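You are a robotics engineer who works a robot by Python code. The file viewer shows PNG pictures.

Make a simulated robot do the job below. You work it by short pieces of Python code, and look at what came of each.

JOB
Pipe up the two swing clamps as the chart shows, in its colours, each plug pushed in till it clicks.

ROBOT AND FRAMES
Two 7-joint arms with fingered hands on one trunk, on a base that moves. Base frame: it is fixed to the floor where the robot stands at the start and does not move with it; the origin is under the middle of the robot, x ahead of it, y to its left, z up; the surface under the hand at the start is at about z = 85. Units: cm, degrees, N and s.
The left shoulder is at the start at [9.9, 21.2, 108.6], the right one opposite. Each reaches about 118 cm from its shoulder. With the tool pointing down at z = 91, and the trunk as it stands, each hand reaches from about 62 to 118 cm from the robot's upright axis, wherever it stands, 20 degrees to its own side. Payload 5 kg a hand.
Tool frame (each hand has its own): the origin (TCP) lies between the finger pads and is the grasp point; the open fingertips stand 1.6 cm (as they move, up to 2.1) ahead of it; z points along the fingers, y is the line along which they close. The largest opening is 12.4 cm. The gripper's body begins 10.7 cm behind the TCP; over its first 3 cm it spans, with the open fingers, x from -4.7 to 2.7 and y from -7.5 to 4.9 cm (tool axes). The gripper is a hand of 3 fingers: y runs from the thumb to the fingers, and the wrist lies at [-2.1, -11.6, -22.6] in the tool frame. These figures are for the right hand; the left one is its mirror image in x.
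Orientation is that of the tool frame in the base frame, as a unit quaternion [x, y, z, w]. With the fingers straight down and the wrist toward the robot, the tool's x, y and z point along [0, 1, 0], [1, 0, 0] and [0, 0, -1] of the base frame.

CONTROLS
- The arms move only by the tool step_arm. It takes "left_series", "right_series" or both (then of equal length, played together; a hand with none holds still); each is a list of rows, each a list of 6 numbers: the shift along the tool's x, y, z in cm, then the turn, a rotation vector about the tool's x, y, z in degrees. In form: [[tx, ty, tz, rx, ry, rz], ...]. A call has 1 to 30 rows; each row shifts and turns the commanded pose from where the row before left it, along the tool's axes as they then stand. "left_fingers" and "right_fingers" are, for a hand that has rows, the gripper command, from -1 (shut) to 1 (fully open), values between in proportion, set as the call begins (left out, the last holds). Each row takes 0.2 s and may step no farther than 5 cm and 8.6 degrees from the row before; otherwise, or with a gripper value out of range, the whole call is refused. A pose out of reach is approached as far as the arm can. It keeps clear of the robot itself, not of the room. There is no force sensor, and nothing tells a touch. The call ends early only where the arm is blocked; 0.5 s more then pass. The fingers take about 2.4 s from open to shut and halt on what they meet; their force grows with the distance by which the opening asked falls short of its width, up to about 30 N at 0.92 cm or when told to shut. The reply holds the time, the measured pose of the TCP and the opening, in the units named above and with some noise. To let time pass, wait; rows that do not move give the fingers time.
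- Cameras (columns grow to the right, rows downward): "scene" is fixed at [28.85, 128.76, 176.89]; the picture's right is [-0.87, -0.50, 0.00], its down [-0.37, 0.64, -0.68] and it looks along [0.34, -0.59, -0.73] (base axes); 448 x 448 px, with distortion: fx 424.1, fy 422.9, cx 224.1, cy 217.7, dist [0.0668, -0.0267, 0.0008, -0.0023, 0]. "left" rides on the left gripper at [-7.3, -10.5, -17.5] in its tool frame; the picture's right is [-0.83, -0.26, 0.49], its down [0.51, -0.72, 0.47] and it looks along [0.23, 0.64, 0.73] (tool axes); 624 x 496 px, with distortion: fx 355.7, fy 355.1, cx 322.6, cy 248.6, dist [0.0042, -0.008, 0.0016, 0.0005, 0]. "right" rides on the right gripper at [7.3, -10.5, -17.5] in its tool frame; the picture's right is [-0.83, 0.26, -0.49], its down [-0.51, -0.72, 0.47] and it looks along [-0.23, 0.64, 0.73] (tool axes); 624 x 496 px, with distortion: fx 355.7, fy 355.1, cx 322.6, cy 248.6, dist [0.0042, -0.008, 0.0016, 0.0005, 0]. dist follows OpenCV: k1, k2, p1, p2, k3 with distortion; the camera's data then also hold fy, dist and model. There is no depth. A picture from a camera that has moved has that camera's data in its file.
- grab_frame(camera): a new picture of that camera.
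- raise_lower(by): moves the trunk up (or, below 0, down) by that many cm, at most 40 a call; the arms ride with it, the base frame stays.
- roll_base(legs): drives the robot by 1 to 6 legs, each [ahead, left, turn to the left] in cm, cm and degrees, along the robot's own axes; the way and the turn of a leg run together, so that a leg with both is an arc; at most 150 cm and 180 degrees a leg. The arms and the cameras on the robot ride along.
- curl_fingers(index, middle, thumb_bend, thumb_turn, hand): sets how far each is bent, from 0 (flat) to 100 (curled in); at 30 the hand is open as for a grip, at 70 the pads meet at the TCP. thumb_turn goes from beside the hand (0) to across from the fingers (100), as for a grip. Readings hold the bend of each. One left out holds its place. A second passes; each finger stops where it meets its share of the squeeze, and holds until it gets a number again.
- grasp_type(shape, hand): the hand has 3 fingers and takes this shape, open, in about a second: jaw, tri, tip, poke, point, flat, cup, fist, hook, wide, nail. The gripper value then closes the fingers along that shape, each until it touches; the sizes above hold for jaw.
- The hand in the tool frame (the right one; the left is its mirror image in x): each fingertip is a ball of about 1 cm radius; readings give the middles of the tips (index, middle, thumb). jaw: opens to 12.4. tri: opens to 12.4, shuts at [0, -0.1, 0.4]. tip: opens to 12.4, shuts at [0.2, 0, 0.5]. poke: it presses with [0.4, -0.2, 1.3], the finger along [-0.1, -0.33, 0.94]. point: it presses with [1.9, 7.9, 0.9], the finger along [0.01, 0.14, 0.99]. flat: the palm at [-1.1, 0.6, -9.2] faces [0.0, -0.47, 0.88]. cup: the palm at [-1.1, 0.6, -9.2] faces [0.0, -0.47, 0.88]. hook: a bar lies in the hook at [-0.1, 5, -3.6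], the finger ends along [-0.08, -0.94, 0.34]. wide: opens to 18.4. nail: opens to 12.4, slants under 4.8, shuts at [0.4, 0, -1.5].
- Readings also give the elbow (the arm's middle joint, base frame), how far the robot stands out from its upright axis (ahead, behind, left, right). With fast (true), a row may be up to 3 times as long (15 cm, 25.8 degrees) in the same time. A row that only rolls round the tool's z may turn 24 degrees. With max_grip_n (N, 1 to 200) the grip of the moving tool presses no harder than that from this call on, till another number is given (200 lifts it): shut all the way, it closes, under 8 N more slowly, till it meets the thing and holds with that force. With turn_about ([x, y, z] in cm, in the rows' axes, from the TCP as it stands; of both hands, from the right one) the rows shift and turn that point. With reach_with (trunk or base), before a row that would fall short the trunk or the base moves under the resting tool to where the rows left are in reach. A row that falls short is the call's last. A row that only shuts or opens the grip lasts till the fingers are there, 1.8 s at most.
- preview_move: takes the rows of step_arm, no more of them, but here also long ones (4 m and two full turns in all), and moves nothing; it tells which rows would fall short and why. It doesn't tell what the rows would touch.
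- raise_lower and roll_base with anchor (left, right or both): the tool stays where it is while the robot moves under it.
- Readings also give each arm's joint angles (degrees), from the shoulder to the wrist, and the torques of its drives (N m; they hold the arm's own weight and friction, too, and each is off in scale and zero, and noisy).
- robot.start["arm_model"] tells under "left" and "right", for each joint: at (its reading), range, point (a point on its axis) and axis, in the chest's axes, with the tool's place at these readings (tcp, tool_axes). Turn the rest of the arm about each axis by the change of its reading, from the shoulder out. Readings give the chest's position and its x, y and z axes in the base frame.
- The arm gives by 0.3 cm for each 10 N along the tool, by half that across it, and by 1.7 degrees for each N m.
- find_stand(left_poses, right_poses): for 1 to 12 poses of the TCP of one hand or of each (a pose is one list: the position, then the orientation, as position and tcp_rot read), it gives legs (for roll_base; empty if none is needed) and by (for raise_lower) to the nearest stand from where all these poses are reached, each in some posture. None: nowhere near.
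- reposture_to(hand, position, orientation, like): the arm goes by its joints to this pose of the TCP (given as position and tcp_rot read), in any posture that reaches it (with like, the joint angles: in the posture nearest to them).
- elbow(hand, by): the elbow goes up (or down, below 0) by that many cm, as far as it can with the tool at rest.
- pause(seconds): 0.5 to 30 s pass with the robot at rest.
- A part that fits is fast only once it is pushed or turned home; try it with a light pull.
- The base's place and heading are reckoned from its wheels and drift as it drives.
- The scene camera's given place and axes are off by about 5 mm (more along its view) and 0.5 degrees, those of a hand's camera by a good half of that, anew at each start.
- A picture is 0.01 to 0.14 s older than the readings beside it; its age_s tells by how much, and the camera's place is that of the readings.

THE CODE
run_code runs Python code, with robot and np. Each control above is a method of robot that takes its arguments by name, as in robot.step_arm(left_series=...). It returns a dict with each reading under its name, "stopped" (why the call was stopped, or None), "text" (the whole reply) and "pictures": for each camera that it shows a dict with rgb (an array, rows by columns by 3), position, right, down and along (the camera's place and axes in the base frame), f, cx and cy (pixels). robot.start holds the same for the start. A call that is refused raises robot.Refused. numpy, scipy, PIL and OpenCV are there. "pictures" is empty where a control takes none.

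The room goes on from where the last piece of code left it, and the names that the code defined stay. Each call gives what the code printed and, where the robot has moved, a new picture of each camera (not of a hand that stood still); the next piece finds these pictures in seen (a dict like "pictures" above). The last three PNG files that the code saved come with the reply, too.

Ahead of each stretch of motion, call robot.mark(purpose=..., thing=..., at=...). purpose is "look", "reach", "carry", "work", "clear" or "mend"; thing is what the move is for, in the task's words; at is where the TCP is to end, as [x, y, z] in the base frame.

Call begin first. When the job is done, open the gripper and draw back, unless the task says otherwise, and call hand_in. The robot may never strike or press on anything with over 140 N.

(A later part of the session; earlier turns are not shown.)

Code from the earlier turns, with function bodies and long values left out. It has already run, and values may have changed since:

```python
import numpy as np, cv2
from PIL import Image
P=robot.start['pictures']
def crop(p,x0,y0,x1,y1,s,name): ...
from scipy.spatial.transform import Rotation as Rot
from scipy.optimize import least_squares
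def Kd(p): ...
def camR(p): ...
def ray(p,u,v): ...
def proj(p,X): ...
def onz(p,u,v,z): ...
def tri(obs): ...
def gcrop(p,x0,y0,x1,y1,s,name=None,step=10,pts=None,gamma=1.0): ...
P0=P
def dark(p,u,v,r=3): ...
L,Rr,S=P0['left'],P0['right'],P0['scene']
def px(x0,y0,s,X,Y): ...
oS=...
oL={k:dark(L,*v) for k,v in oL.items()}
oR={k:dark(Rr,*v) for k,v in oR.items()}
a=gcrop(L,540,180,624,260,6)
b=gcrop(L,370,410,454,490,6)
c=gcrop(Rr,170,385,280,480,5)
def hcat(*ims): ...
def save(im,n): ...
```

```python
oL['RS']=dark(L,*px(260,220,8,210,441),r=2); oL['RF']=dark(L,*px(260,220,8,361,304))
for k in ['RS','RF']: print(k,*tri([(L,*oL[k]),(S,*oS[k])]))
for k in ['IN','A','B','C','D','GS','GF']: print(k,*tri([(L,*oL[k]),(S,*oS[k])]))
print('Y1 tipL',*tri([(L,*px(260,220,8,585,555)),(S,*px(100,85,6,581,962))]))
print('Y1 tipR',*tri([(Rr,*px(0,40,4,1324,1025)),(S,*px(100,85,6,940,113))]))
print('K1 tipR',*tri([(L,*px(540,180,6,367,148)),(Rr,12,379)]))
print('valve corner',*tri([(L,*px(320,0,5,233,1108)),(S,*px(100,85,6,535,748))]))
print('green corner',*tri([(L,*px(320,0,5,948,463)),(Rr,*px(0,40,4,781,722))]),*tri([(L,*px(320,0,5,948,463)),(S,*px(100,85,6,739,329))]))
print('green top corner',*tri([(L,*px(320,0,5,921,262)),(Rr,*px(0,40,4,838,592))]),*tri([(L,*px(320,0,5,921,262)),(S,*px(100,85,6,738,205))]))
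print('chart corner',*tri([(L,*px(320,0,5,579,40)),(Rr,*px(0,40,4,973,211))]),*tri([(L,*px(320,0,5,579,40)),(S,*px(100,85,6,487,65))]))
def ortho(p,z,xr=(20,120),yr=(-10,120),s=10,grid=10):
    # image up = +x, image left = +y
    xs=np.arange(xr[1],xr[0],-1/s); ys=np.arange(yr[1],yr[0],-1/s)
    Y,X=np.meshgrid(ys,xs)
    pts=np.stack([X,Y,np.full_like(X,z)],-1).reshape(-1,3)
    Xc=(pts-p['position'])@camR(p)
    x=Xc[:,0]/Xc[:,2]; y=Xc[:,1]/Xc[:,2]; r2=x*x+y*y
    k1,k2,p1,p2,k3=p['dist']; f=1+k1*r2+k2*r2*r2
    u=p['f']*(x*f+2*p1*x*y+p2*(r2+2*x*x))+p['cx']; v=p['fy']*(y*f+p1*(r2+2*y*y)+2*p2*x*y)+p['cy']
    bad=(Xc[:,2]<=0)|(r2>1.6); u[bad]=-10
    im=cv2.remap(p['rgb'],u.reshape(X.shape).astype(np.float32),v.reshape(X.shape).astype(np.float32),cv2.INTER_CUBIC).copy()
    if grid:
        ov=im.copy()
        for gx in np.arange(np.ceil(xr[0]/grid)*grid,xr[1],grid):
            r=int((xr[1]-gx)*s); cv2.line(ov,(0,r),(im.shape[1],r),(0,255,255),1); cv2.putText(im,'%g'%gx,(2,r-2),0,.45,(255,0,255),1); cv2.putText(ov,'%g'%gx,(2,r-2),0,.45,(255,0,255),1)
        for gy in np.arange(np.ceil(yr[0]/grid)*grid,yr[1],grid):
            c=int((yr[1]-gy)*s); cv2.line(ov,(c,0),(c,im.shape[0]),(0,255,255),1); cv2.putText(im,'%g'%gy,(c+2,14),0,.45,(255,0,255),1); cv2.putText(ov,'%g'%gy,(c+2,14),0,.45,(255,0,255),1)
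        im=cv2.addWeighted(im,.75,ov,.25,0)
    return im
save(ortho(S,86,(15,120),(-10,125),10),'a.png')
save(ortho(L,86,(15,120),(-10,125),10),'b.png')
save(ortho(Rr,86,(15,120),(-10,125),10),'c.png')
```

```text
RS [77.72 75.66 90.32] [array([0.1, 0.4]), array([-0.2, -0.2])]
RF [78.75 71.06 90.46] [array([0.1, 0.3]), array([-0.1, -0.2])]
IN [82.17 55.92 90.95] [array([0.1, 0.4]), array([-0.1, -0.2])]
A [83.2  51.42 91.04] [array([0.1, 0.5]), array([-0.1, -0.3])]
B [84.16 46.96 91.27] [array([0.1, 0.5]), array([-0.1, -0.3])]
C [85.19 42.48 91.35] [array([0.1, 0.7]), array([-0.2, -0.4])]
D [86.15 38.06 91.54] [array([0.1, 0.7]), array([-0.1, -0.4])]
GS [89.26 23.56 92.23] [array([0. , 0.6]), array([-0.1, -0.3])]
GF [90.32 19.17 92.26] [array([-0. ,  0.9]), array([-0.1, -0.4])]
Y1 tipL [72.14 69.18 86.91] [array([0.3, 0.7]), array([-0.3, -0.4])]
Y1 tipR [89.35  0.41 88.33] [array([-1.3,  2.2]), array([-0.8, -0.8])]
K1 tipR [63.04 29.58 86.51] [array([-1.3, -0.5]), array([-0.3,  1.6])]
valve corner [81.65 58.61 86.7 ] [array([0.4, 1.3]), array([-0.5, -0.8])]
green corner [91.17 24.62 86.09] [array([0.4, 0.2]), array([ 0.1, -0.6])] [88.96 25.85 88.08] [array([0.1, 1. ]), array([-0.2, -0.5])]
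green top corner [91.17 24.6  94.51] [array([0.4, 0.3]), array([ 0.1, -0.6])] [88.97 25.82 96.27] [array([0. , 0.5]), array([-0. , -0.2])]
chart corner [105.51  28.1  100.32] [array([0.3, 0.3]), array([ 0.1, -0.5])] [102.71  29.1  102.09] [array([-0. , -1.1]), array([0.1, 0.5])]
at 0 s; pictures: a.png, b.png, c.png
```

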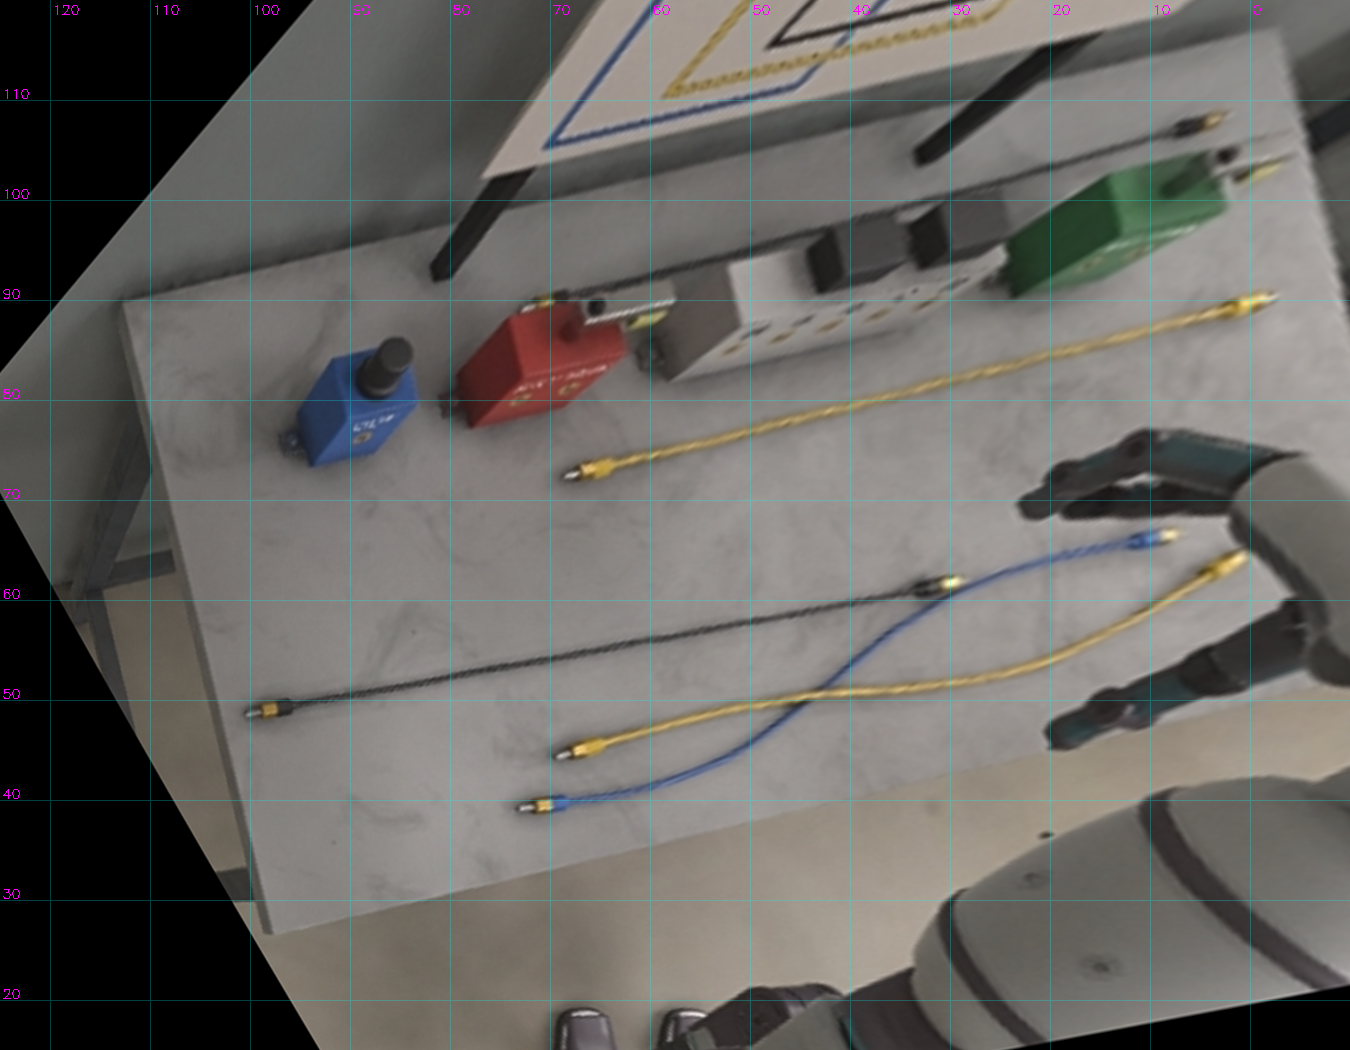

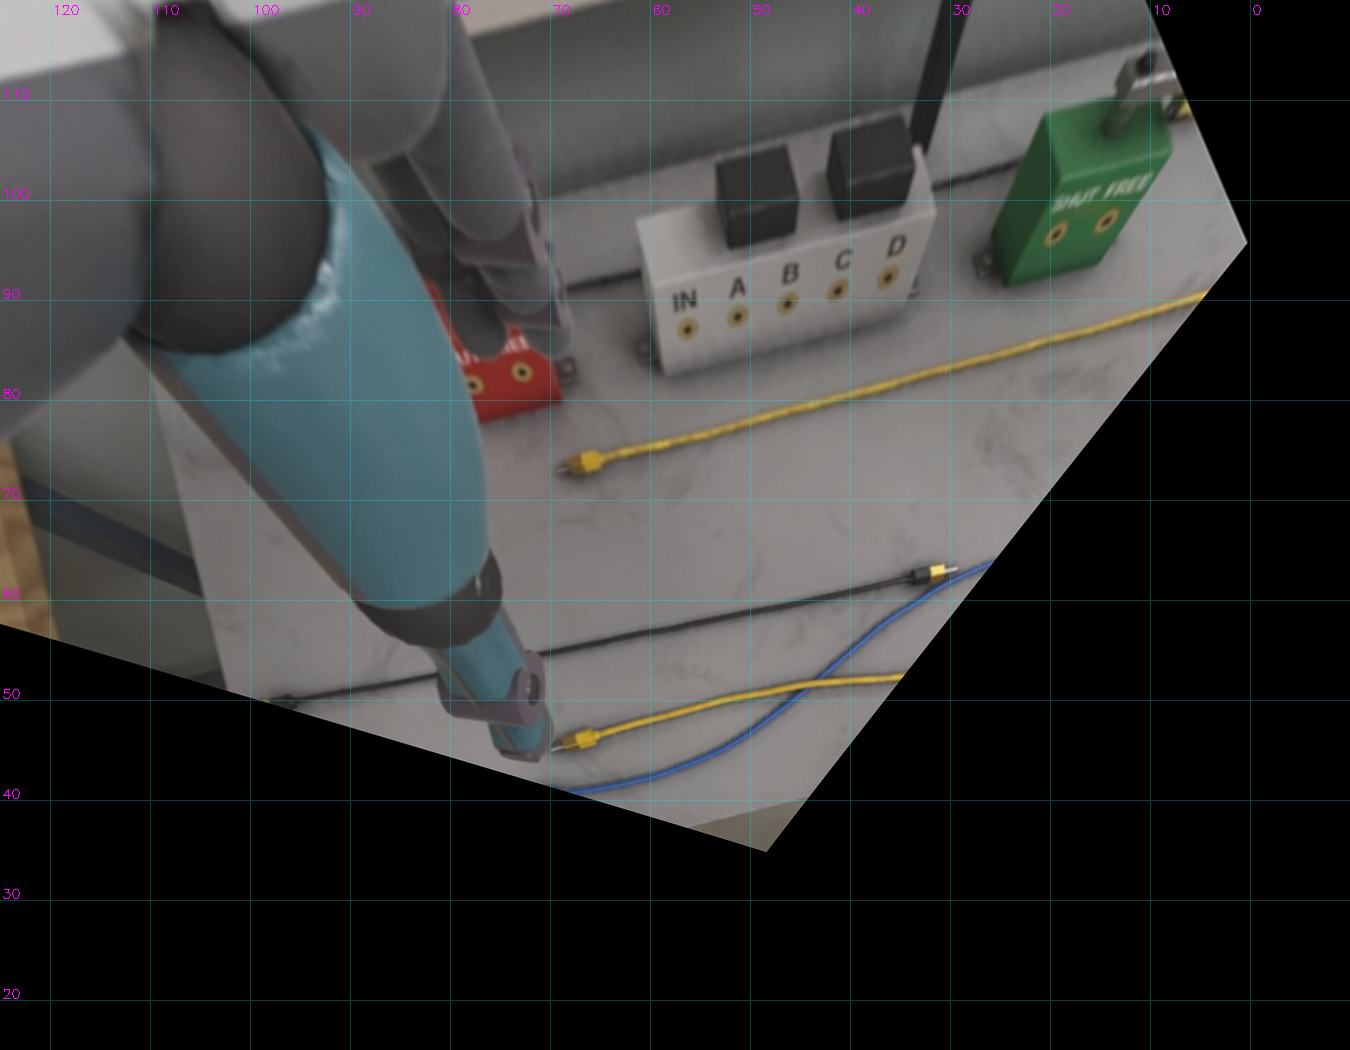

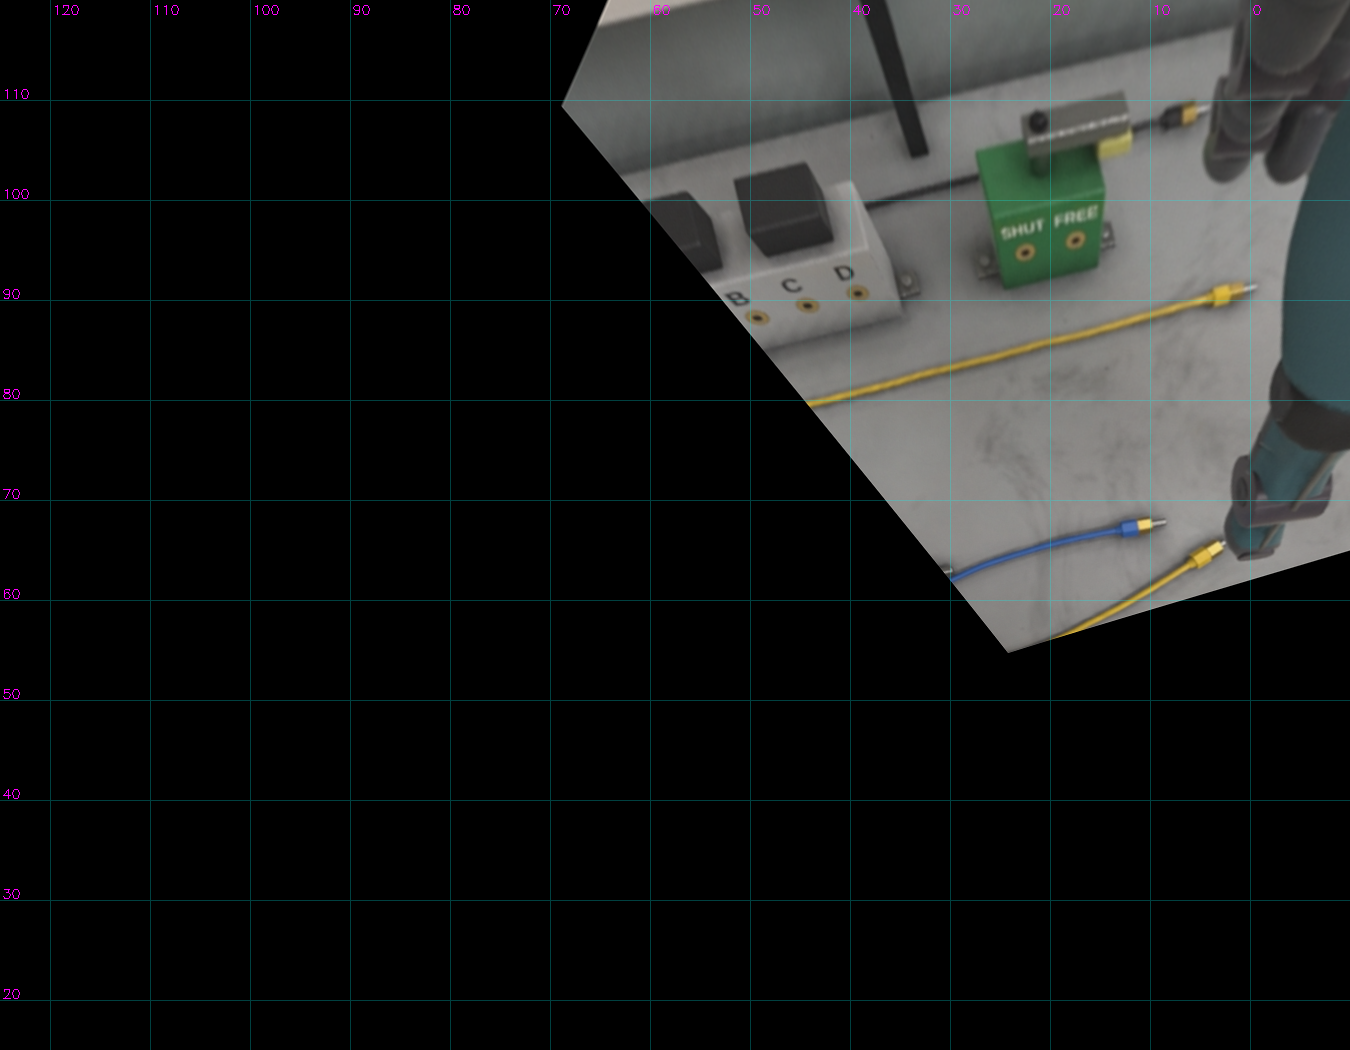

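```python
AM=robot.start['arm_model']
TH=np.radians(13.3)
nv=np.array([np.cos(TH),np.sin(TH),0]); tv=np.array([-np.sin(TH),np.cos(TH),0]); UP=np.array([0,0,1.])
def W(a,b,z): return a*nv+b*tv+z*UP
def T(X): X=np.array(X,float); return np.stack([X@nv,X@tv,X[...,2]],-1)
def rotm(ax,ang):
    x,y,z=ax; c,s=np.cos(ang),np.sin(ang); C=1-c
    return np.array([[c+x*x*C,x*y*C-z*s,x*z*C+y*s],[y*x*C+z*s,c+y*y*C,y*z*C-x*s],[z*x*C-y*s,z*y*C+x*s,c+z*z*C]])
for h in AM:
    m=AM[h]; m['ax']=np.array(m['axis']); m['ax']/=np.linalg.norm(m['ax'],axis=1)[:,None]; m['pt']=np.array(m['point']); m['rg']=np.array(m['range']); m['q0']=np.array(m['at'])
def fk(h,q,cp,cR):
    m=AM[h]; R=np.eye(3); t=np.zeros(3); pts=[]
    for i in range(7):
        pts.append(R@m['pt'][i]+t)
        Ri=rotm(m['ax'][i],np.radians(q[i]-m['q0'][i])); ti=m['pt'][i]-Ri@m['pt'][i]
        t=R@ti+t; R=R@Ri
    return cp+cR@(R@np.array(m['tcp'])+t), cR@R@np.array(m['tool_axes']).T, cp+np.array(pts)@cR.T
def chest(r): return np.array(r['chest position']), np.array(r['chest axes']).T
st=robot.start
for h in ['left','right']:
    p,R,pts=fk(h,st[h+'_joint angles'],*chest(st)); print(p,pts[3],pts[5])
def toolR(h,yaw,tilt):
    # yaw: plug direction in the table frame (0 = into the ports, +90 = left)
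    d=np.cos(np.radians(yaw))*nv+np.sin(np.radians(yaw))*tv; th=np.radians(tilt)
    z=np.sin(th)*d-np.cos(th)*UP; x=np.cos(th)*d+np.sin(th)*UP
    if h=='left': x=-x
    return np.array([x,np.cross(z,x),z]).T
def ik(h,p,R,cp,cR,q0,wreg=0.01):
    m=AM[h]; mid=m['rg'].mean(1); half=(m['rg'][:,1]-m['rg'][:,0])/2
    def f(q):
        pp,RR,pts=fk(h,q,cp,cR)
        return np.r_[pp-p,np.degrees(Rot.from_matrix(RR@R.T).as_rotvec())*.5,wreg*10*((q-mid)/half)**3]
    s=least_squares(f,np.clip(q0,m['rg'][:,0]+.1,m['rg'][:,1]-.1),bounds=(m['rg'][:,0],m['rg'][:,1]),max_nfev=60)
    return s.x,np.linalg.norm(s.fun[:6]),np.min(np.minimum(s.x-m['rg'][:,0],m['rg'][:,1]-s.x)),fk(h,s.x,cp,cR)[2]
def chest_at(a,b,z,pitch,fw):
    return W(a+fw,b,z), rotm(UP,TH)@rotm([0,1,0],np.radians(pitch))
# plug places from the map
for nme,X in dict(Y1L=(73.8,66),Y1R=(90.6,3),K1L=(49.8,96.5),K1R=(62.5,33),Y2L=(46,66.5),Y2R=(64.3,4.8),BL=(40.3,69),BR=(67.2,12),K2R=(108.3,7.7),K2L=(90.4,68.5),edge=(27,98),back=(117,-2.5),rightf=(65,-15.)).items(): print(nme,T([*X,86]))
tests=[('right','Y1L',87,47,87,90),('right','K1L',70.7,82,87,90),('right','BL',55,58,87,80),('right','F',92,72,90,0),('right','RS',92,56,90,0),('right','A',92,31,90,0),('right','GF',92,-4,90,0),
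('right','Y1R',89,-18,87,-90),('right','K1R',68,18,87,-90),('right','K2R',107,-17.5,87,-90),
('left','Y1R',89,-18,87,-90),('left','K1R',68,18,87,-90),('left','Y2R',60,3,87,-90),('left','K2R',107,-17.5,87,-90),('left','GF',92,-4,90,0),('left','D',92,17,90,0),('left','IN',92,36,90,0),('left','F',92,72,90,0),('left','K1L',70.7,82,87,90)]
for a0,zc,pit in [(5,110,36),(5,130,20),(15,130,20)]:
    cp,cR=chest_at(a0,30,zc,pit,6); print('stand',a0,zc)
    for h,nme,a,b,z,yaw in tests:
        q,e,mg,pts=ik(h,W(a,b,z),toolR(h,yaw,35),cp,cR,np.array([70,40,0,70,60,-50,0.]) if h=='left' else np.array([70,40,0,70,60,-50,0.]))
        print(h,nme,np.round(q),'err %.1f marg %.0f'%(e,mg),'elbow',np.round(T(pts[3])))
```

```text
[ 48.13  59.68 119.5 ] [ 11.88  69.02 105.96] [ 36.56  61.85 142.06]
[ 68.44  11.25 116.15] [ 56.46 -29.32 116.68] [ 56.85   9.13 138.7 ]
Y1L [87.   47.25 86.  ]
Y1R [ 88.86 -17.92  86.  ]
K1L [70.66 82.46 86.  ]
K1R [68.42 17.74 86.  ]
Y2L [60.06 54.13 86.  ]
Y2R [ 63.68 -10.12  86.  ]
BL [55.09 57.88 86.  ]
BR [68.16 -3.78 86.  ]
K2R [107.17 -17.42  86.  ]
K2L [103.73  45.87  86.  ]
edge [48.82 89.16 86.  ]
back [113.29 -29.35  86.  ]
rightf [ 59.81 -29.55  86.  ]
stand 5 110
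right Y1L [103.  21. -64.  96.  45. -64.  80.] err 0.0 marg 44 elbow [55. -5. 92.]
right K1L [113. -13. -83.  81.  35. -70. 109.] err 0.0 marg 10 elbow [57. 23. 99.]
right BL [112.   8. -87. 128.  30. -98. 133.] err 0.0 marg 16 elbow [59.  6. 97.]
right F [ 125.  -23.  -90.   49.   45. -103.  164.] err 9.7 marg 0 elbow [ 55.  31. 108.]
right RS [ 123.  -20.  -87.   46.   40. -112.  159.] err 0.0 marg 3 elbow [ 56.  29. 107.]
right A [  83.  -16.  -24.   84.  -46. -114.  103.] err 0.0 marg 1 elbow [48. 23. 80.]
right GF [  77.   -3.    4.  100.  -41. -100.   76.] err 0.0 marg 15 elbow [47. 11. 75.]
right Y1R [ 116.  -10.   69.   40. -117. -112.  153.] err 0.0 marg 3 elbow [ 60.  14. 102.]
right K1R [  57.  -23.   -7.  107.  -96. -115.  132.] err 21.9 marg 0 elbow [32. 28. 69.]
right K2R [ 123.    2.   71.    9. -110. -106.  170.] err 10.9 marg 2 elbow [ 60.   4. 107.]
left Y1R [117. -14. -81.  55.  47. -53.  89.] err 0.0 marg 9 elbow [ 58.  36. 102.]
left K1R [ 96.  32. -64. 127.  38. -77.  95.] err 0.0 marg 17 elbow [50. 74. 89.]
left Y2R [107.  15. -80. 125.  32. -85. 115.] err 0.0 marg 19 elbow [57. 60. 94.]
left K2R [121. -23. -90.  21.  75. -33.  64.] err 6.2 marg 0 elbow [ 55.  29. 105.]
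left GF [ 125.  -23.  -90.   46.   44. -107.  161.] err 4.2 marg 0 elbow [ 55.  29. 108.]
left D [  88.  -23.  -29.   71.  -44. -115.  114.] err 0.4 marg 0 elbow [49. 31. 84.]
left IN [  80.  -14.  -18.   90.  -48. -112.   97.] err 0.0 marg 3 elbow [47. 39. 78.]
left F [ 78.   0.  11.  99. -38. -96.  71.] err 0.0 marg 19 elbow [47. 52. 76.]
left K1L [  94.  -18.   46.   87. -108. -110.  121.] err 0.0 marg 5 elbow [53. 39. 87.]
stand 5 130
right Y1L [ 68.  17. -60.  88.  31. -53.  72.] err 0.0 marg 40 elbow [48. -2. 99.]
right K1L [ 75. -14. -82.  72.  15. -61. 104.] err 0.0 marg 9 elbow [ 50.  24. 104.]
right BL [ 35.   3. -62. 120. -14. -83.  85.] err 0.0 marg 24 elbow [27.  9. 83.]
right F [ 91. -23. -90.  46.  29. -95. 166.] err 10.7 marg 0 elbow [ 53.  31. 115.]
right RS [  91.  -23.  -90.   37.   29. -101.  162.] err 0.3 marg 0 elbow [ 53.  31. 115.]
right A [  56.  -10.  -31.   78.  -40. -103.  120.] err 0.0 marg 12 elbow [43. 19. 93.]
right GF [ 47.   5.  -3.  94. -33. -88.  96.] err 0.0 marg 27 elbow [37.  5. 88.]
right Y1R [  89.   -0.   55.   20.  -91. -110.  172.] err 0.1 marg 0 elbow [ 58.   6. 114.]
right K1R [  34.  -23.   -3.   93.  -70. -115.  165.] err 16.2 marg 0 elbow [27. 28. 88.]
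right K2R [ 94.   1.  56.  13. -90. -96. 172.] err 12.8 marg 0 elbow [ 59.   5. 118.]
left Y1R [ 84. -18. -79.  44.  32. -41.  86.] err 0.0 marg 5 elbow [ 53.  33. 110.]
left K1R [ 48.  26. -53. 118.  19. -66.  77.] err 0.0 marg 26 elbow [36. 70. 91.]
left Y2R [ 52.  13. -68. 116.   5. -75.  89.] err 0.0 marg 28 elbow [39. 58. 90.]
left K2R [ 92. -23. -90.  18.  60. -22.  69.] err 9.0 marg 0 elbow [ 53.  29. 116.]
left GF [ 91. -23. -90.  42.  29. -99. 165.] err 5.4 marg 0 elbow [ 53.  29. 115.]
left D [  65.  -15.  -44.   63.  -29. -108.  134.] err 0.0 marg 7 elbow [47. 37. 99.]
left IN [  52.   -7.  -25.   84.  -41. -101.  114.] err 0.0 marg 14 elbow [41. 44. 91.]
left F [ 46.  10.   1.  93. -27. -85.  93.] err 0.0 marg 30 elbow [37. 59. 89.]
left K1L [  66.  -17.   49.   79.  -94. -105.  138.] err 0.0 marg 6 elbow [48. 40. 99.]
stand 15 130
right Y1L [ 60.  21. -60. 103.  23. -61.  79.] err 0.0 marg 41 elbow [54. -5. 96.]
right K1L [ 67. -13. -83.  84.   6. -71. 106.] err 0.0 marg 10 elbow [57. 23. 99.]
right BL [ 20.   1. -64. 126. -27. -84.  79.] err 0.0 marg 18 elbow [24. 11. 81.]
right F [  88.  -23.  -90.   55.   29. -106.  172.] err 8.1 marg 0 elbow [ 62.  31. 113.]
right RS [  64.  -23.  -54.   61.  -27. -115.  143.] err 0.5 marg 0 elbow [ 54.  30. 100.]
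right A [  43.  -13.  -30.   95.  -51. -106.  113.] err 0.0 marg 9 elbow [44. 21. 88.]
right GF [ 36.   3.  -1. 110. -34. -92.  91.] err 0.0 marg 23 elbow [39.  6. 84.]
right Y1R [  76.  -17.   56.   62.  -99. -105.  150.] err 0.0 marg 6 elbow [ 63.  20. 105.]
right K1R [  18.  -23.  -11.  110.  -73. -115.  162.] err 16.7 marg 0 elbow [25. 28. 85.]
right K2R [  91.    0.   55.   16.  -90. -104.  172.] err 5.7 marg 0 elbow [ 69.   5. 116.]
left Y1R [ 79. -11. -81.  66.  21. -53.  98.] err 0.0 marg 12 elbow [ 63.  38. 106.]
left K1R [ 37.  26. -52. 130.  10. -72.  77.] err 0.0 marg 14 elbow [38. 69. 88.]
left Y2R [ 34.   8. -63. 125.  -8. -81.  79.] err 0.0 marg 19 elbow [36. 55. 83.]
left K2R [ 90. -23. -90.  25.  55. -28.  76.] err 2.3 marg 0 elbow [ 63.  29. 115.]
left GF [  88.  -23.  -90.   52.   28. -111.  171.] err 2.4 marg 0 elbow [ 62.  29. 113.]
left D [  50.  -18.  -39.   81.  -47. -111.  124.] err 0.0 marg 4 elbow [47. 34. 92.]
left IN [  40.  -10.  -24.  100.  -50. -103.  107.] err 0.0 marg 12 elbow [42. 42. 86.]
left F [ 36.   8.   5. 109. -28. -89.  88.] err 0.0 marg 26 elbow [39. 58. 85.]
left K1L [  54.  -18.   42.   97.  -89. -108.  129.] err 0.0 marg 5 elbow [51. 38. 92.]
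at 0 s; pictures: none, as the robot has not moved
```

```python
for uv in [(363,88),(215,65),(225,90),(316,437),(25,350)]: print(uv,T(onz(S,*uv,85.5)))
print('feet',T(onz(S,395,333,3)),T(onz(S,408,300,3)),T(onz(S,446,350,3)))
def toolR(h,yaw,tilt,roll=0):
    d=np.cos(np.radians(yaw))*nv+np.sin(np.radians(yaw))*tv; th=np.radians(tilt)
    z=np.sin(th)*d-np.cos(th)*UP; x=np.cos(th)*d+np.sin(th)*UP
    if h=='left': x=-x
    R=np.array([x,np.cross(z,x),z]).T
    return rotm(d,np.radians(roll)*(1 if h=='right' else -1))@R   # roll>0 brings the wrist over the plug
print(T(toolR('left',0,35,20)@[2.1,-11.6,-22.6]),T(toolR('left',0,35,0)@[2.1,-11.6,-22.6]))
for a0 in [0,8]:
  for rel in [-15,0,15,30]:
    for roll in [0,20]:
        cp,cR=chest_at(a0,0,130,20,6)
        q,e,mg,pts=ik('left',W(92,rel,90),toolR('left',0,35,roll),cp,cR,np.array([70,40,0,70,60,-50,0.]))
        print(a0,rel,roll,np.round(q),'err %.1f marg %.0f'%(e,mg),'elbow',np.round(T(pts[3])))
g=robot.grab_frame(camera='left'); print(g.keys()); print(g['text'])
```

```text
(363, 88) [ 48.83 -47.04  85.5 ]
(215, 65) [111.95 -48.19  85.5 ]
(225, 90) [101.96 -29.93  85.5 ]
(316, 437) [47.82 88.74 85.5 ]
(25, 350) [113.05  89.32  85.5 ]
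feet [11.61  9.47  3.  ] [ 6.2  -9.77  3.  ] [-9.1  11.18  3.  ]
[-14.68  -4.98  20.23] [-14.68 -11.6   17.31]
0 -15 0 [  76.  -16.  -53.   47.  -14. -102.  143.] err 0.0 marg 7 elbow [ 47.   5. 106.]
0 -15 20 [ 71. -11. -44.  61.  -7. -98. 145.] err 0.0 marg 12 elbow [ 46.  10. 102.]
0 0 0 [  62.   -9.  -32.   69.  -34. -100.  123.] err 0.0 marg 14 elbow [42. 12. 96.]
0 0 20 [ 61.  -3. -30.  77. -14. -99. 131.] err 0.0 marg 16 elbow [42. 17. 96.]
0 15 0 [ 55.  -2. -20.  80. -36. -95. 111.] err 0.0 marg 20 elbow [38. 18. 92.]
0 15 20 [ 57.   6. -22.  85. -10. -97. 122.] err 0.0 marg 18 elbow [39. 25. 93.]
0 30 0 [ 53.   5.  -9.  85. -32. -88. 102.] err 0.0 marg 27 elbow [37. 25. 91.]
0 30 20 [ 55.  15. -13.  86.  -4. -92. 113.] err 0.0 marg 23 elbow [37. 33. 93.]
8 -15 0 [  62.  -16.  -44.   67.  -33. -110.  134.] err 0.0 marg 5 elbow [48.  5. 98.]
8 -15 20 [  58.  -14.  -36.   77.  -22. -105.  138.] err 0.0 marg 9 elbow [46.  8. 95.]
8 0 0 [  51.  -10.  -29.   84.  -44. -104.  117.] err 0.0 marg 11 elbow [43. 11. 91.]
8 0 20 [  51.   -6.  -26.   91.  -23. -104.  125.] err 0.0 marg 11 elbow [43. 15. 90.]
8 15 0 [ 46.  -4. -17.  95. -42. -98. 105.] err 0.0 marg 17 elbow [40. 17. 88.]
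8 15 20 [  46.   -0.  -13.   99.  -20. -100.  112.] err 0.0 marg 15 elbow [40. 20. 88.]
8 30 0 [ 43.   2.  -6.  99. -36. -91.  96.] err 0.0 marg 24 elbow [38. 23. 87.]
8 30 20 [ 46.  15.  -9. 100.  -6. -98. 111.] err 0.0 marg 17 elbow [39. 33. 89.]
dict_keys(['stopped', 'text', 'taken', 'pictures'])
taken
at 0 s; pictures: none, as the robot has not moved
```

```python
VIEWS={}
def grab(cam,n=4,name=None):
    ps=[robot.grab_frame(camera=cam)['pictures'][cam] for i in range(n)]
    p=dict(ps[-1]); p['rgb']=np.clip(np.mean([q['rgb'].astype(np.float32) for q in ps],0)+.5,0,255).astype(np.uint8)
    p['spread']=np.std([q['position'] for q in ps],0)
    for k in ['position','right','down','along']: p[k]=np.mean([q[k] for q in ps],0)
    p['cam']=cam
    if name: VIEWS[name]=p
    return p
a=grab('left',6,'L0'); b=grab('right',6,'R0'); c=grab('scene',8,'S0')
print(a['spread'],a['position'],P0['left']['position'],b['spread'],b['position'],P0['right']['position'])
robot.mark(purpose='reach',thing='right plug of the rear yellow hose',at=list(W(88.9,-18,87)))
r=robot.grasp_type(shape='tip',hand='left')
r=robot.raise_lower(by=26)
print(r['text'])
a=grab('left',6,'L1'); b=grab('right',6,'R1')
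```

```text
[0. 0. 0.] [ 37.7   52.57 137.02] [ 37.7   52.57 137.02] [0. 0. 0.] [ 58.    18.69 133.75] [ 58.    18.69 133.75]
time_s: 4.6
left_position: [48.44, 59.78, 145.3]
left_tcp_rot: [0.708, 0.707, -0.003, 0.0]
left_gripper_width: 11.9
left_shape: tip
left_bend: [32.0, 93.0, 30.0, 97.0]
left_fingertips: [[-0.09, 6.67, 0.37], [1.34, -0.39, -5.74], [0.02, -7.23, 0.26]]
left_joint angles: [34.8, 89.5, 22.9, 104.0, 91.6, -97.5, 14.1]
left_joint torques: [13.72, 32.61, 12.52, -1.92, -0.41, 1.29, 0.29]
left_elbow: [5.78, 69.07, 137.48]
right_position: [68.71, 11.36, 141.84]
right_tcp_rot: [0.707, 0.707, -0.002, -0.001]
right_gripper_width: 12.36
right_shape: jaw
right_bend: [30.0, 30.0, 30.0, 97.0]
right_fingertips: [[0.88, 7.1, 0.43], [-1.62, 7.21, 0.43], [0.05, -7.2, 0.21]]
right_joint angles: [105.3, 9.7, -55.0, 92.8, 53.1, -114.9, 63.6]
right_joint torques: [40.57, -4.15, 21.63, -1.83, -1.19, 1.42, 0.4]
right_elbow: [50.41, -26.15, 138.79]
trunk travel left (down, up): [-53.5, 2.8]
robot x, y, heading: [0.17, -0.05, 0.0]
stands out: [78.2, 26.0, 76.1, 34.7]
chest position: [1.01, 0.08, 135.67]
chest axes: [[0.9727, -0.0003, -0.232], [0.0002, 1.0, -0.0004], [0.232, 0.0003, 0.9727]]
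at 5 s; pictures: scene, right, left
```

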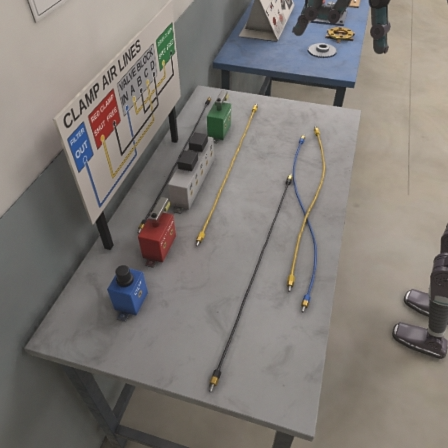

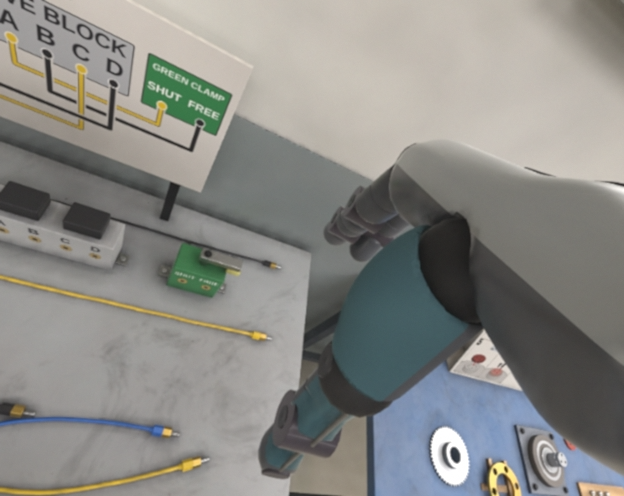

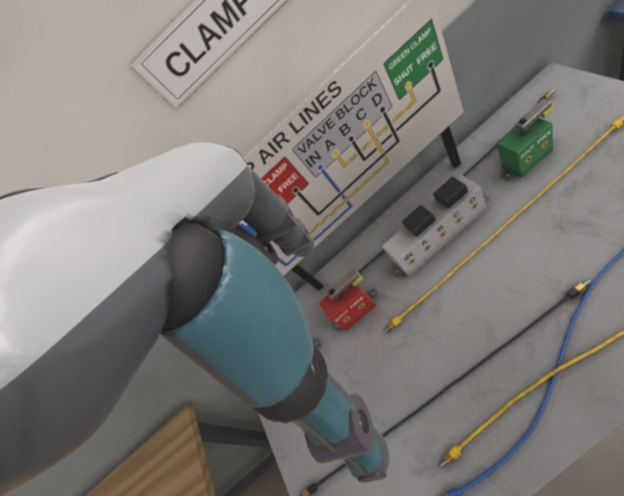

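```python
from scipy.spatial.transform import Slerp
from scipy.interpolate import PchipInterpolator, CubicSpline
STATE={'r':r}
def pose(h,r=None):
    r=r or STATE['r']; return np.array(r[h+'_position'],float), Rot.from_quat(r[h+'_tcp_rot']).as_matrix()
MOUNT={'left':(np.array([-7.3,-10.5,-17.5]),),'right':(np.array([7.3,-10.5,-17.5]),)}
for h in ['left','right']:
    p,R=pose(h,robot.start); c=P0[h]
    print(h,R.T@(c['position']-p)); p,R=pose(h); c=VIEWS[h[0].upper()+'1']; print(R.T@(c['position']-p), R.T@camR(c))
    Rm=R.T@camR(c); MOUNT[h]=(MOUNT[h][0],Rm)
def fakecam(h,p,R):
    c=dict(P0[h]); Rc=R@MOUNT[h][1]; c['position']=p+R@MOUNT[h][0]; c['right'],c['down'],c['along']=Rc.T; return c
def natR(yaw,pitch=0,side=0):
    R=np.array([tv,nv,-UP]).T
    return rotm(UP,np.radians(yaw))@R@rotm([1,0,0],np.radians(-pitch))@rotm([0,1,0],np.radians(side))
def dense(wps,N=600):
    Ps=np.array([w[0] for w in wps]); Rs=Rot.from_matrix([w[1] for w in wps])
    d=[max(np.linalg.norm(Ps[i+1]-Ps[i]),np.degrees((Rs[i].inv()*Rs[i+1]).magnitude())*.58,1e-3) for i in range(len(wps)-1)]
    s=np.r_[0,np.cumsum(d)]; u=np.linspace(0,s[-1],N)
    Pd=T(Ps); Pd=PchipInterpolator(s,Pd)(u); Pd=Pd@np.array([nv,tv,UP])
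    Q=Rs.as_quat()
    for i in range(1,len(Q)):
        if Q[i]@Q[i-1]<0: Q[i]*=-1
    Rd=Rot.from_quat(PchipInterpolator(s,Q)(u)) if len(wps)>2 else Slerp(s,Rs)(u)
    return Pd,Rd
def plan(wps,v=4.0,w=7.0,n=None,ease=True):
    Pd,Rd=dense(wps)
    c=np.r_[0,np.cumsum(np.maximum(np.linalg.norm(np.diff(Pd,axis=0),axis=1)/v,np.degrees((Rd[:-1].inv()*Rd[1:]).magnitude())/w)+1e-9)]
    if n is None: n=max(1,int(np.ceil(c[-1]+(2 if ease else 0))))
    sp=np.ones(n)
    if ease and n>=5: sp[[0,-1]]=.35; sp[[1,-2]]=.75
    elif ease and n>=3: sp[[0,-1]]=.6
    cs=np.cumsum(sp)/sp.sum()*c[-1]; idx=np.interp(cs,c,np.arange(len(c)))
    Pn=np.array([np.interp(idx,np.arange(len(c)),Pd[:,k]) for k in range(3)]).T
    Rn=Slerp(np.arange(len(c)),Rd)(np.clip(idx,0,len(c)-1)).as_matrix()
    return [wps[0]]+list(zip(Pn,Rn))
def rows_of(path):
    out=[]
    for (p,R),(p2,R2) in zip(path[:-1],path[1:]):
        out.append([float(x) for x in np.r_[R.T@(p2-p),np.degrees(Rot.from_matrix(R.T@R2).as_rotvec())]])
    return out
def brief(r,hs=('left','right')):
    print('t',r['time_s'],'stopped',r['stopped'],'base',r['robot x, y, heading'])
    for h in hs: print(' ',h,'T',T(r[h+'_position']),'w',r[h+'_gripper_width'],'tips',r[h+'_fingertips'],'q',r[h+'_joint angles'],'elb',np.round(T(r[h+'_elbow'])))
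CMD={}
def go(left=None,right=None,lf=None,rf=None,v=4.0,w=7.0,grip=None,fromcmd=False,preview=False,ease=True,tail=0):
    wp={h:[CMD[h] if fromcmd and h in CMD else pose(h)]+list(x) for h,x in (('left',left),('right',right)) if x is not None}
    n=max(len(plan(x,v,w,ease=ease))-1 for x in wp.values())
    rows={h:rows_of(plan(x,v,w,n=n,ease=ease))+[[0.]*6]*tail for h,x in wp.items()}; n+=tail
    if preview:
        rr=robot.preview_move(**{h+'_series':x[:30] for h,x in rows.items()}); print(n,'rows',rr['text']); return rr
    k=int(np.ceil(n/30)); m=int(np.ceil(n/k))
    for i in range(0,n,m):
        kw={h+'_series':x[i:i+m] for h,x in rows.items()}
        if i==0:
            if lf is not None: kw['left_fingers']=lf
            if rf is not None: kw['right_fingers']=rf
            if grip is not None: kw['max_grip_n']=grip
        r=robot.step_arm(**kw); STATE['r']=r
        if r['stopped']: print('STOPPED',r['text']); break
    for h,x in wp.items():
        CMD[h]=x[-1]; p,R=pose(h)
        print(h,n,'rows; off',T(p-x[-1][0]),np.degrees(Rot.from_matrix(R@x[-1][1].T).as_rotvec()))
    return r
cp,cR=chest_at(6,-12,135.7,13.4,1)
for nme,h,p,R in [('pick','left',W(89,-18,87),toolR('left',-90,35)),('GS','left',W(92,1,90),toolR('left',0,35)),('K2R','left',W(107,-17.5,87),toolR('left',-90,25)),('GF','left',W(92,-4,90),toolR('left',0,35)),('obs','right',W(72,-38,101),natR(60,15))]:
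    q,e,mg,pts=ik(h,p,R,cp,cR,np.array([70,40,0,70,60,-50,0.])); print(nme,np.round(q),'err %.1f marg %.0f'%(e,mg),'elbow',np.round(T(pts[3])),'wrist',np.round(T(pts[5])))
c=fakecam('right',W(72,-38,101),natR(60,15)); print(T(c['position']),proj(c,[W(94,1,90),W(89,-18,86),W(94,31,90)]))
print(T(natR(0,15)[:,2]))
```

```text
left [ -7.04 -10.38 -17.46]
[ -7.32 -10.37 -17.5 ] [[-0.83  0.51  0.23]
 [-0.26 -0.72  0.64]
 [ 0.49  0.47  0.73]]
right [  7.49 -10.53 -17.7 ]
[  7.35 -10.46 -17.59] [[-0.83 -0.51 -0.23]
 [ 0.26 -0.72  0.64]
 [-0.5   0.47  0.73]]
pick [ 57.  20. -51.  78.  41. -46.  53.] err 0.0 marg 43 elbow [ 42.  23. 103.] wrist [ 77.  -3. 104.]
GS [ 46.  -2. -23.  77. -36. -92. 117.] err 0.0 marg 21 elbow [38.  6. 97.] wrist [ 77. -11. 107.]
K2R [ 83.  -5. -62.  10.  76. -33.  11.] err 0.1 marg 8 elbow [ 54.   1. 120.] wrist [ 95.  -6. 107.]
GF [ 48.  -4. -27.  74. -36. -94. 121.] err 0.0 marg 19 elbow [39.  4. 98.] wrist [ 77. -16. 107.]
obs [ 41.  54. -25. 105.  90. -60. -37.] err 0.0 marg 39 elbow [ 26. -71. 111.] wrist [ 65. -54. 120.]
[ 58.34 -47.06 115.19] [[319.01 166.89]
 [316.2  259.14]
 [279.51  85.53]]
[ 0.26  0.   -0.97]
at 5 s; pictures: none, as the robot has not moved
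```

```python
r=robot.roll_base(legs=[[7.2,-11.2,13.3]]); STATE['r']=r; print(r['text'])
print(T([*r['robot x, y, heading'][:2],0]))
grab('left',6,'L2'); grab('right',6,'R2')
go(left=[(W(84,-8,104),toolR('left',-90,35))],right=[(W(72,-38,103),natR(50,15))],preview=True)
```

```text
time_s: 6.8
left_position: [41.79, 58.62, 145.55]
left_tcp_rot: [0.623, 0.782, -0.002, 0.001]
left_gripper_width: 11.9
left_shape: tip
left_bend: [32.0, 93.0, 30.0, 97.0]
left_fingertips: [[-0.09, 6.67, 0.37], [1.34, -0.39, -5.74], [0.02, -7.23, 0.26]]
left_joint angles: [34.9, 89.5, 23.1, 104.1, 91.6, -97.6, 14.1]
left_joint torques: [13.35, 33.54, 12.16, -1.79, -0.36, 1.36, 0.25]
left_elbow: [-2.0, 58.36, 137.24]
right_position: [72.54, 16.03, 142.06]
right_tcp_rot: [0.622, 0.783, -0.002, 0.001]
right_gripper_width: 12.36
right_shape: jaw
right_bend: [30.0, 30.0, 30.0, 97.0]
right_fingertips: [[0.88, 7.1, 0.43], [-1.62, 7.21, 0.43], [0.05, -7.2, 0.21]]
right_joint angles: [105.4, 9.7, -55.0, 92.8, 53.1, -114.9, 63.6]
right_joint torques: [39.44, -3.77, 22.25, -1.78, -1.01, 1.17, 0.39]
right_elbow: [63.14, -24.51, 139.18]
trunk travel left (down, up): [-53.5, 2.9]
robot x, y, heading: [7.98, -10.22, 13.0]
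stands out: [78.1, 26.0, 75.9, 34.9]
chest position: [9.01, -10.14, 135.64]
chest axes: [[0.9481, 0.2183, -0.2313], [-0.2243, 0.9745, 0.0008], [0.2256, 0.0511, 0.9729]]
[  5.41 -11.78   0.  ]
21 rows every row is in reach
left fingertips at the last pose, as now bent (base frame): [[90.1, 12.9, 103.7], [82.1, 15.8, 107.9], [76.5, 9.9, 103.8]]
right fingertips at the last pose, as now bent (base frame): [[81.0, -13.7, 104.5], [83.3, -14.8, 104.4], [75.6, -26.5, 101.0]]
at 7 s; pictures: scene, right, left
```

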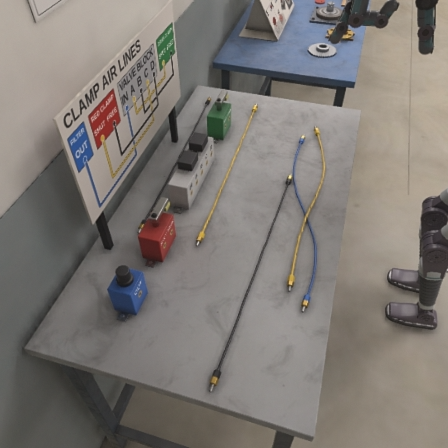

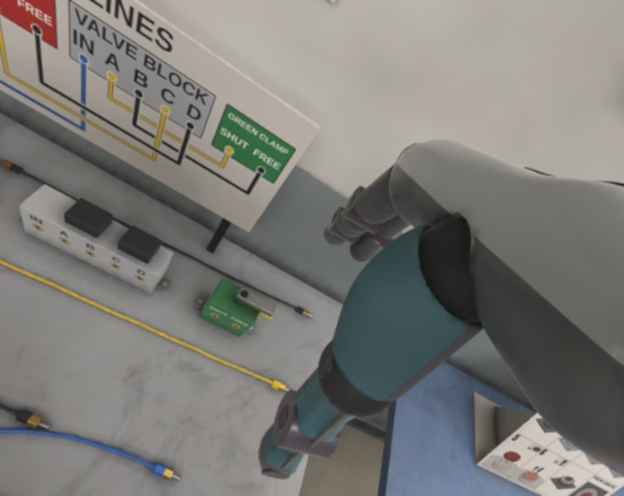

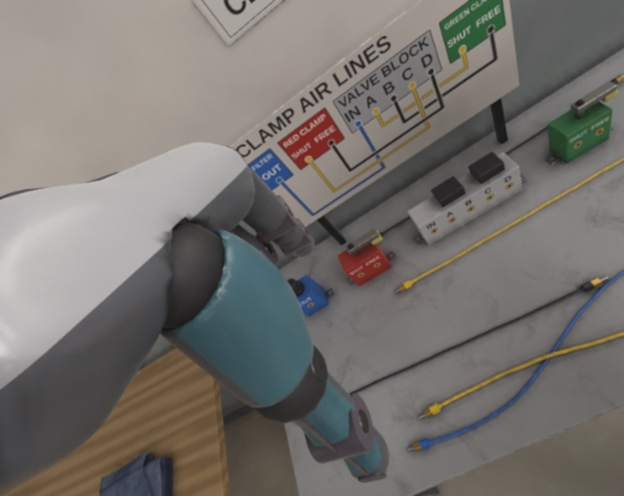

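```python
Rw=natR(35,10); pw=W(77,-34,100)
c=fakecam('right',pw,Rw); print(T(c['position']),proj(c,[W(94,1,90),W(94,-4,90),W(89,-18,86),W(94,31,90)]))
robot.mark(purpose='reach',thing='right plug of the rear yellow hose',at=list(W(88.9,-18,87)))
r=go(left=[(W(76,24,108),toolR('left',-88,30))],right=[(W(76,-26,122),natR(22,6)),(pw,Rw)],lf=-0.3)
brief(r)
grab('left',6,'L3'); grab('right',6,'R3')
for h in ['left','right']:
    p,R=pose(h); c=VIEWS[h[0].upper()+'3']; print(R.T@(c['position']-p))
```

```text
[ 61.85 -35.69 115.41] [[213.11  97.34]
 [231.95 122.45]
 [245.88 227.58]
 [118.27 -28.98]]
left 17 rows; off [ 0.17 -0.01  0.09] [0.03 0.09 0.09]
right 17 rows; off [-0.21  0.24 -0.06] [-0.26  0.12 -0.16]
t 10.6 stopped None base [7.98, -10.22, 13.0]
  left T [ 76.17  23.99 108.09] w 4.36 tips [[-0.13, 3.18, 0.48], [1.34, -0.39, -5.74], [-0.01, -3.21, 0.35]] q [39.7, 57.3, -15.1, 103.7, 72.0, -64.3, 33.1] elb [ 24.  49. 113.]
  right T [ 76.79 -33.76  99.94] w 12.37 tips [[0.88, 7.1, 0.43], [-1.62, 7.21, 0.43], [0.05, -7.2, 0.21]] q [70.5, 59.6, -66.9, 107.6, 62.7, -43.4, 14.2] elb [ 32. -73. 122.]
[ -7.24 -10.6  -17.45]
[  7.2  -10.67 -17.5 ]
at 11 s; pictures: scene, right, left
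```

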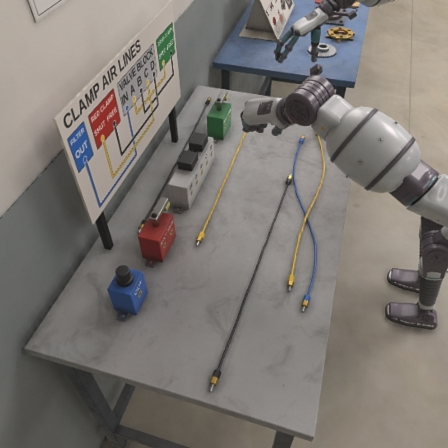

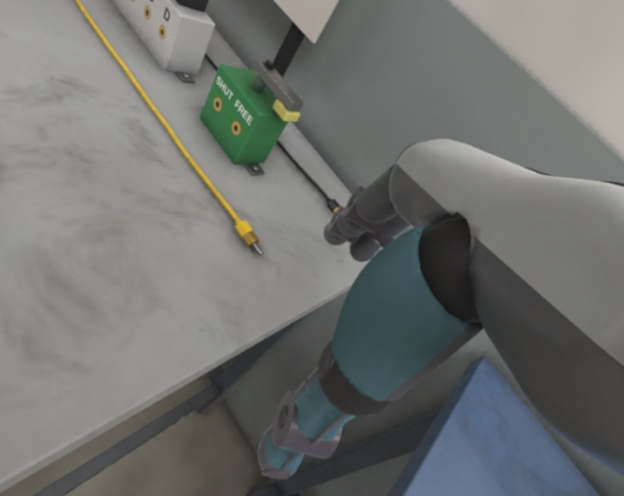

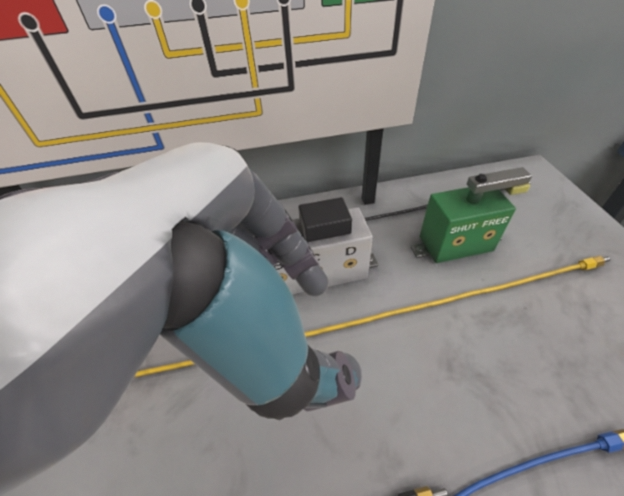

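```python
for h in ['left','right']:
    p,R=CMD[h]; c=VIEWS[h[0].upper()+'3']; print(h,R.T@(c['position']-p), np.degrees(Rot.from_matrix(R.T@camR(c)@MOUNT[h][1].T).as_rotvec()))
PORT={k:W(94.2,b,90.0) for k,b in dict(F=72.4,RS=56.2,RF=51.5,IN=35.4,A=30.6,B=25.8,C=21.05,D=16.3,GS=0.55,GF=-4.15).items()}
def portfind(p,u,v,rad,search=6):
    im=p['rgb'].astype(np.float32); H,Wd=im.shape[:2]
    r=int(search+rad*1.3+2); ui,vi=int(round(u)),int(round(v))
    if ui<rad or vi<rad or ui>Wd-rad or vi>H-rad: return None
    pad=np.pad(im,((r,r),(r,r),(0,0)),mode='edge')[vi:vi+2*r+1,ui:ui+2*r+1]
    g=pad[...,0]*.5+pad[...,1]*.5
    s1=max(.7,rad*.18); s2=max(1.5,rad*.5)
    d=cv2.GaussianBlur(g,(0,0),s2)-cv2.GaussianBlur(g,(0,0),s1)
    yel=cv2.GaussianBlur(np.minimum(pad[...,0],pad[...,1]*1.3)-pad[...,2],(0,0),s2)
    Y,X=np.mgrid[-r:r+1,-r:r+1]
    sc=d*np.clip(yel,0,None)*(X*X+Y*Y<=search**2)
    j,i=np.unravel_index(sc.argmax(),sc.shape)
    try: uu,vv=dark(p,ui+i-r,vi+j-r,max(2,int(round(rad*.55))))
    except IndexError: return None
    return uu,vv,sc.max()
OBS={}
def sheet(tiles,name,ncol=10):
    rowsl=[hcat(*tiles[i:i+ncol]) for i in range(0,len(tiles),ncol)]
    Wd=max(x.shape[1] for x in rowsl); save(np.vstack([np.pad(x,((0,3),(0,Wd-x.shape[1]),(0,0))) for x in rowsl]),name)
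def tile(p,u,v,label,half=14,s=5):
    im=np.pad(p['rgb'],((half+2,half+2),(half+2,half+2),(0,0)))
    ui,vi=int(round(u)),int(round(v))
    c=cv2.resize(im[vi+2:vi+2*half+3,ui+2:ui+2*half+3],None,fx=s,fy=s,interpolation=cv2.INTER_CUBIC).copy()
    cv2.drawMarker(c,(int((u-ui+half+.5)*s),int((v-vi+half+.5)*s)),(0,255,0),cv2.MARKER_CROSS,7,1); cv2.putText(c,label,(2,12),0,.45,(255,0,255),1); return c
tiles=[]
for vn in ['L0','R0','L1','R1','L2','R2','L3','R3']:
    p=VIEWS[vn]
    for k,X in PORT.items():
        if (X-p['position'])@p['along']<5: continue
        u,v=proj(p,X); rad=1.1*356/((X-p['position'])@p['along'])
        f=portfind(p,u,v,rad,7)
        if f and f[2]>60:
            OBS[(vn,k)]=f[:2]; tiles.append(tile(p,*f[:2],f'{vn} {k} {f[2]:.0f}'))
sheet(tiles,'a.png')
```

```text
left [ -7.33 -10.4  -17.52] [-0.05  0.19 -0.08]
right [  7.57 -10.62 -17.48] [0.19 0.19 0.18]
at 11 s; pictures: a.png
```

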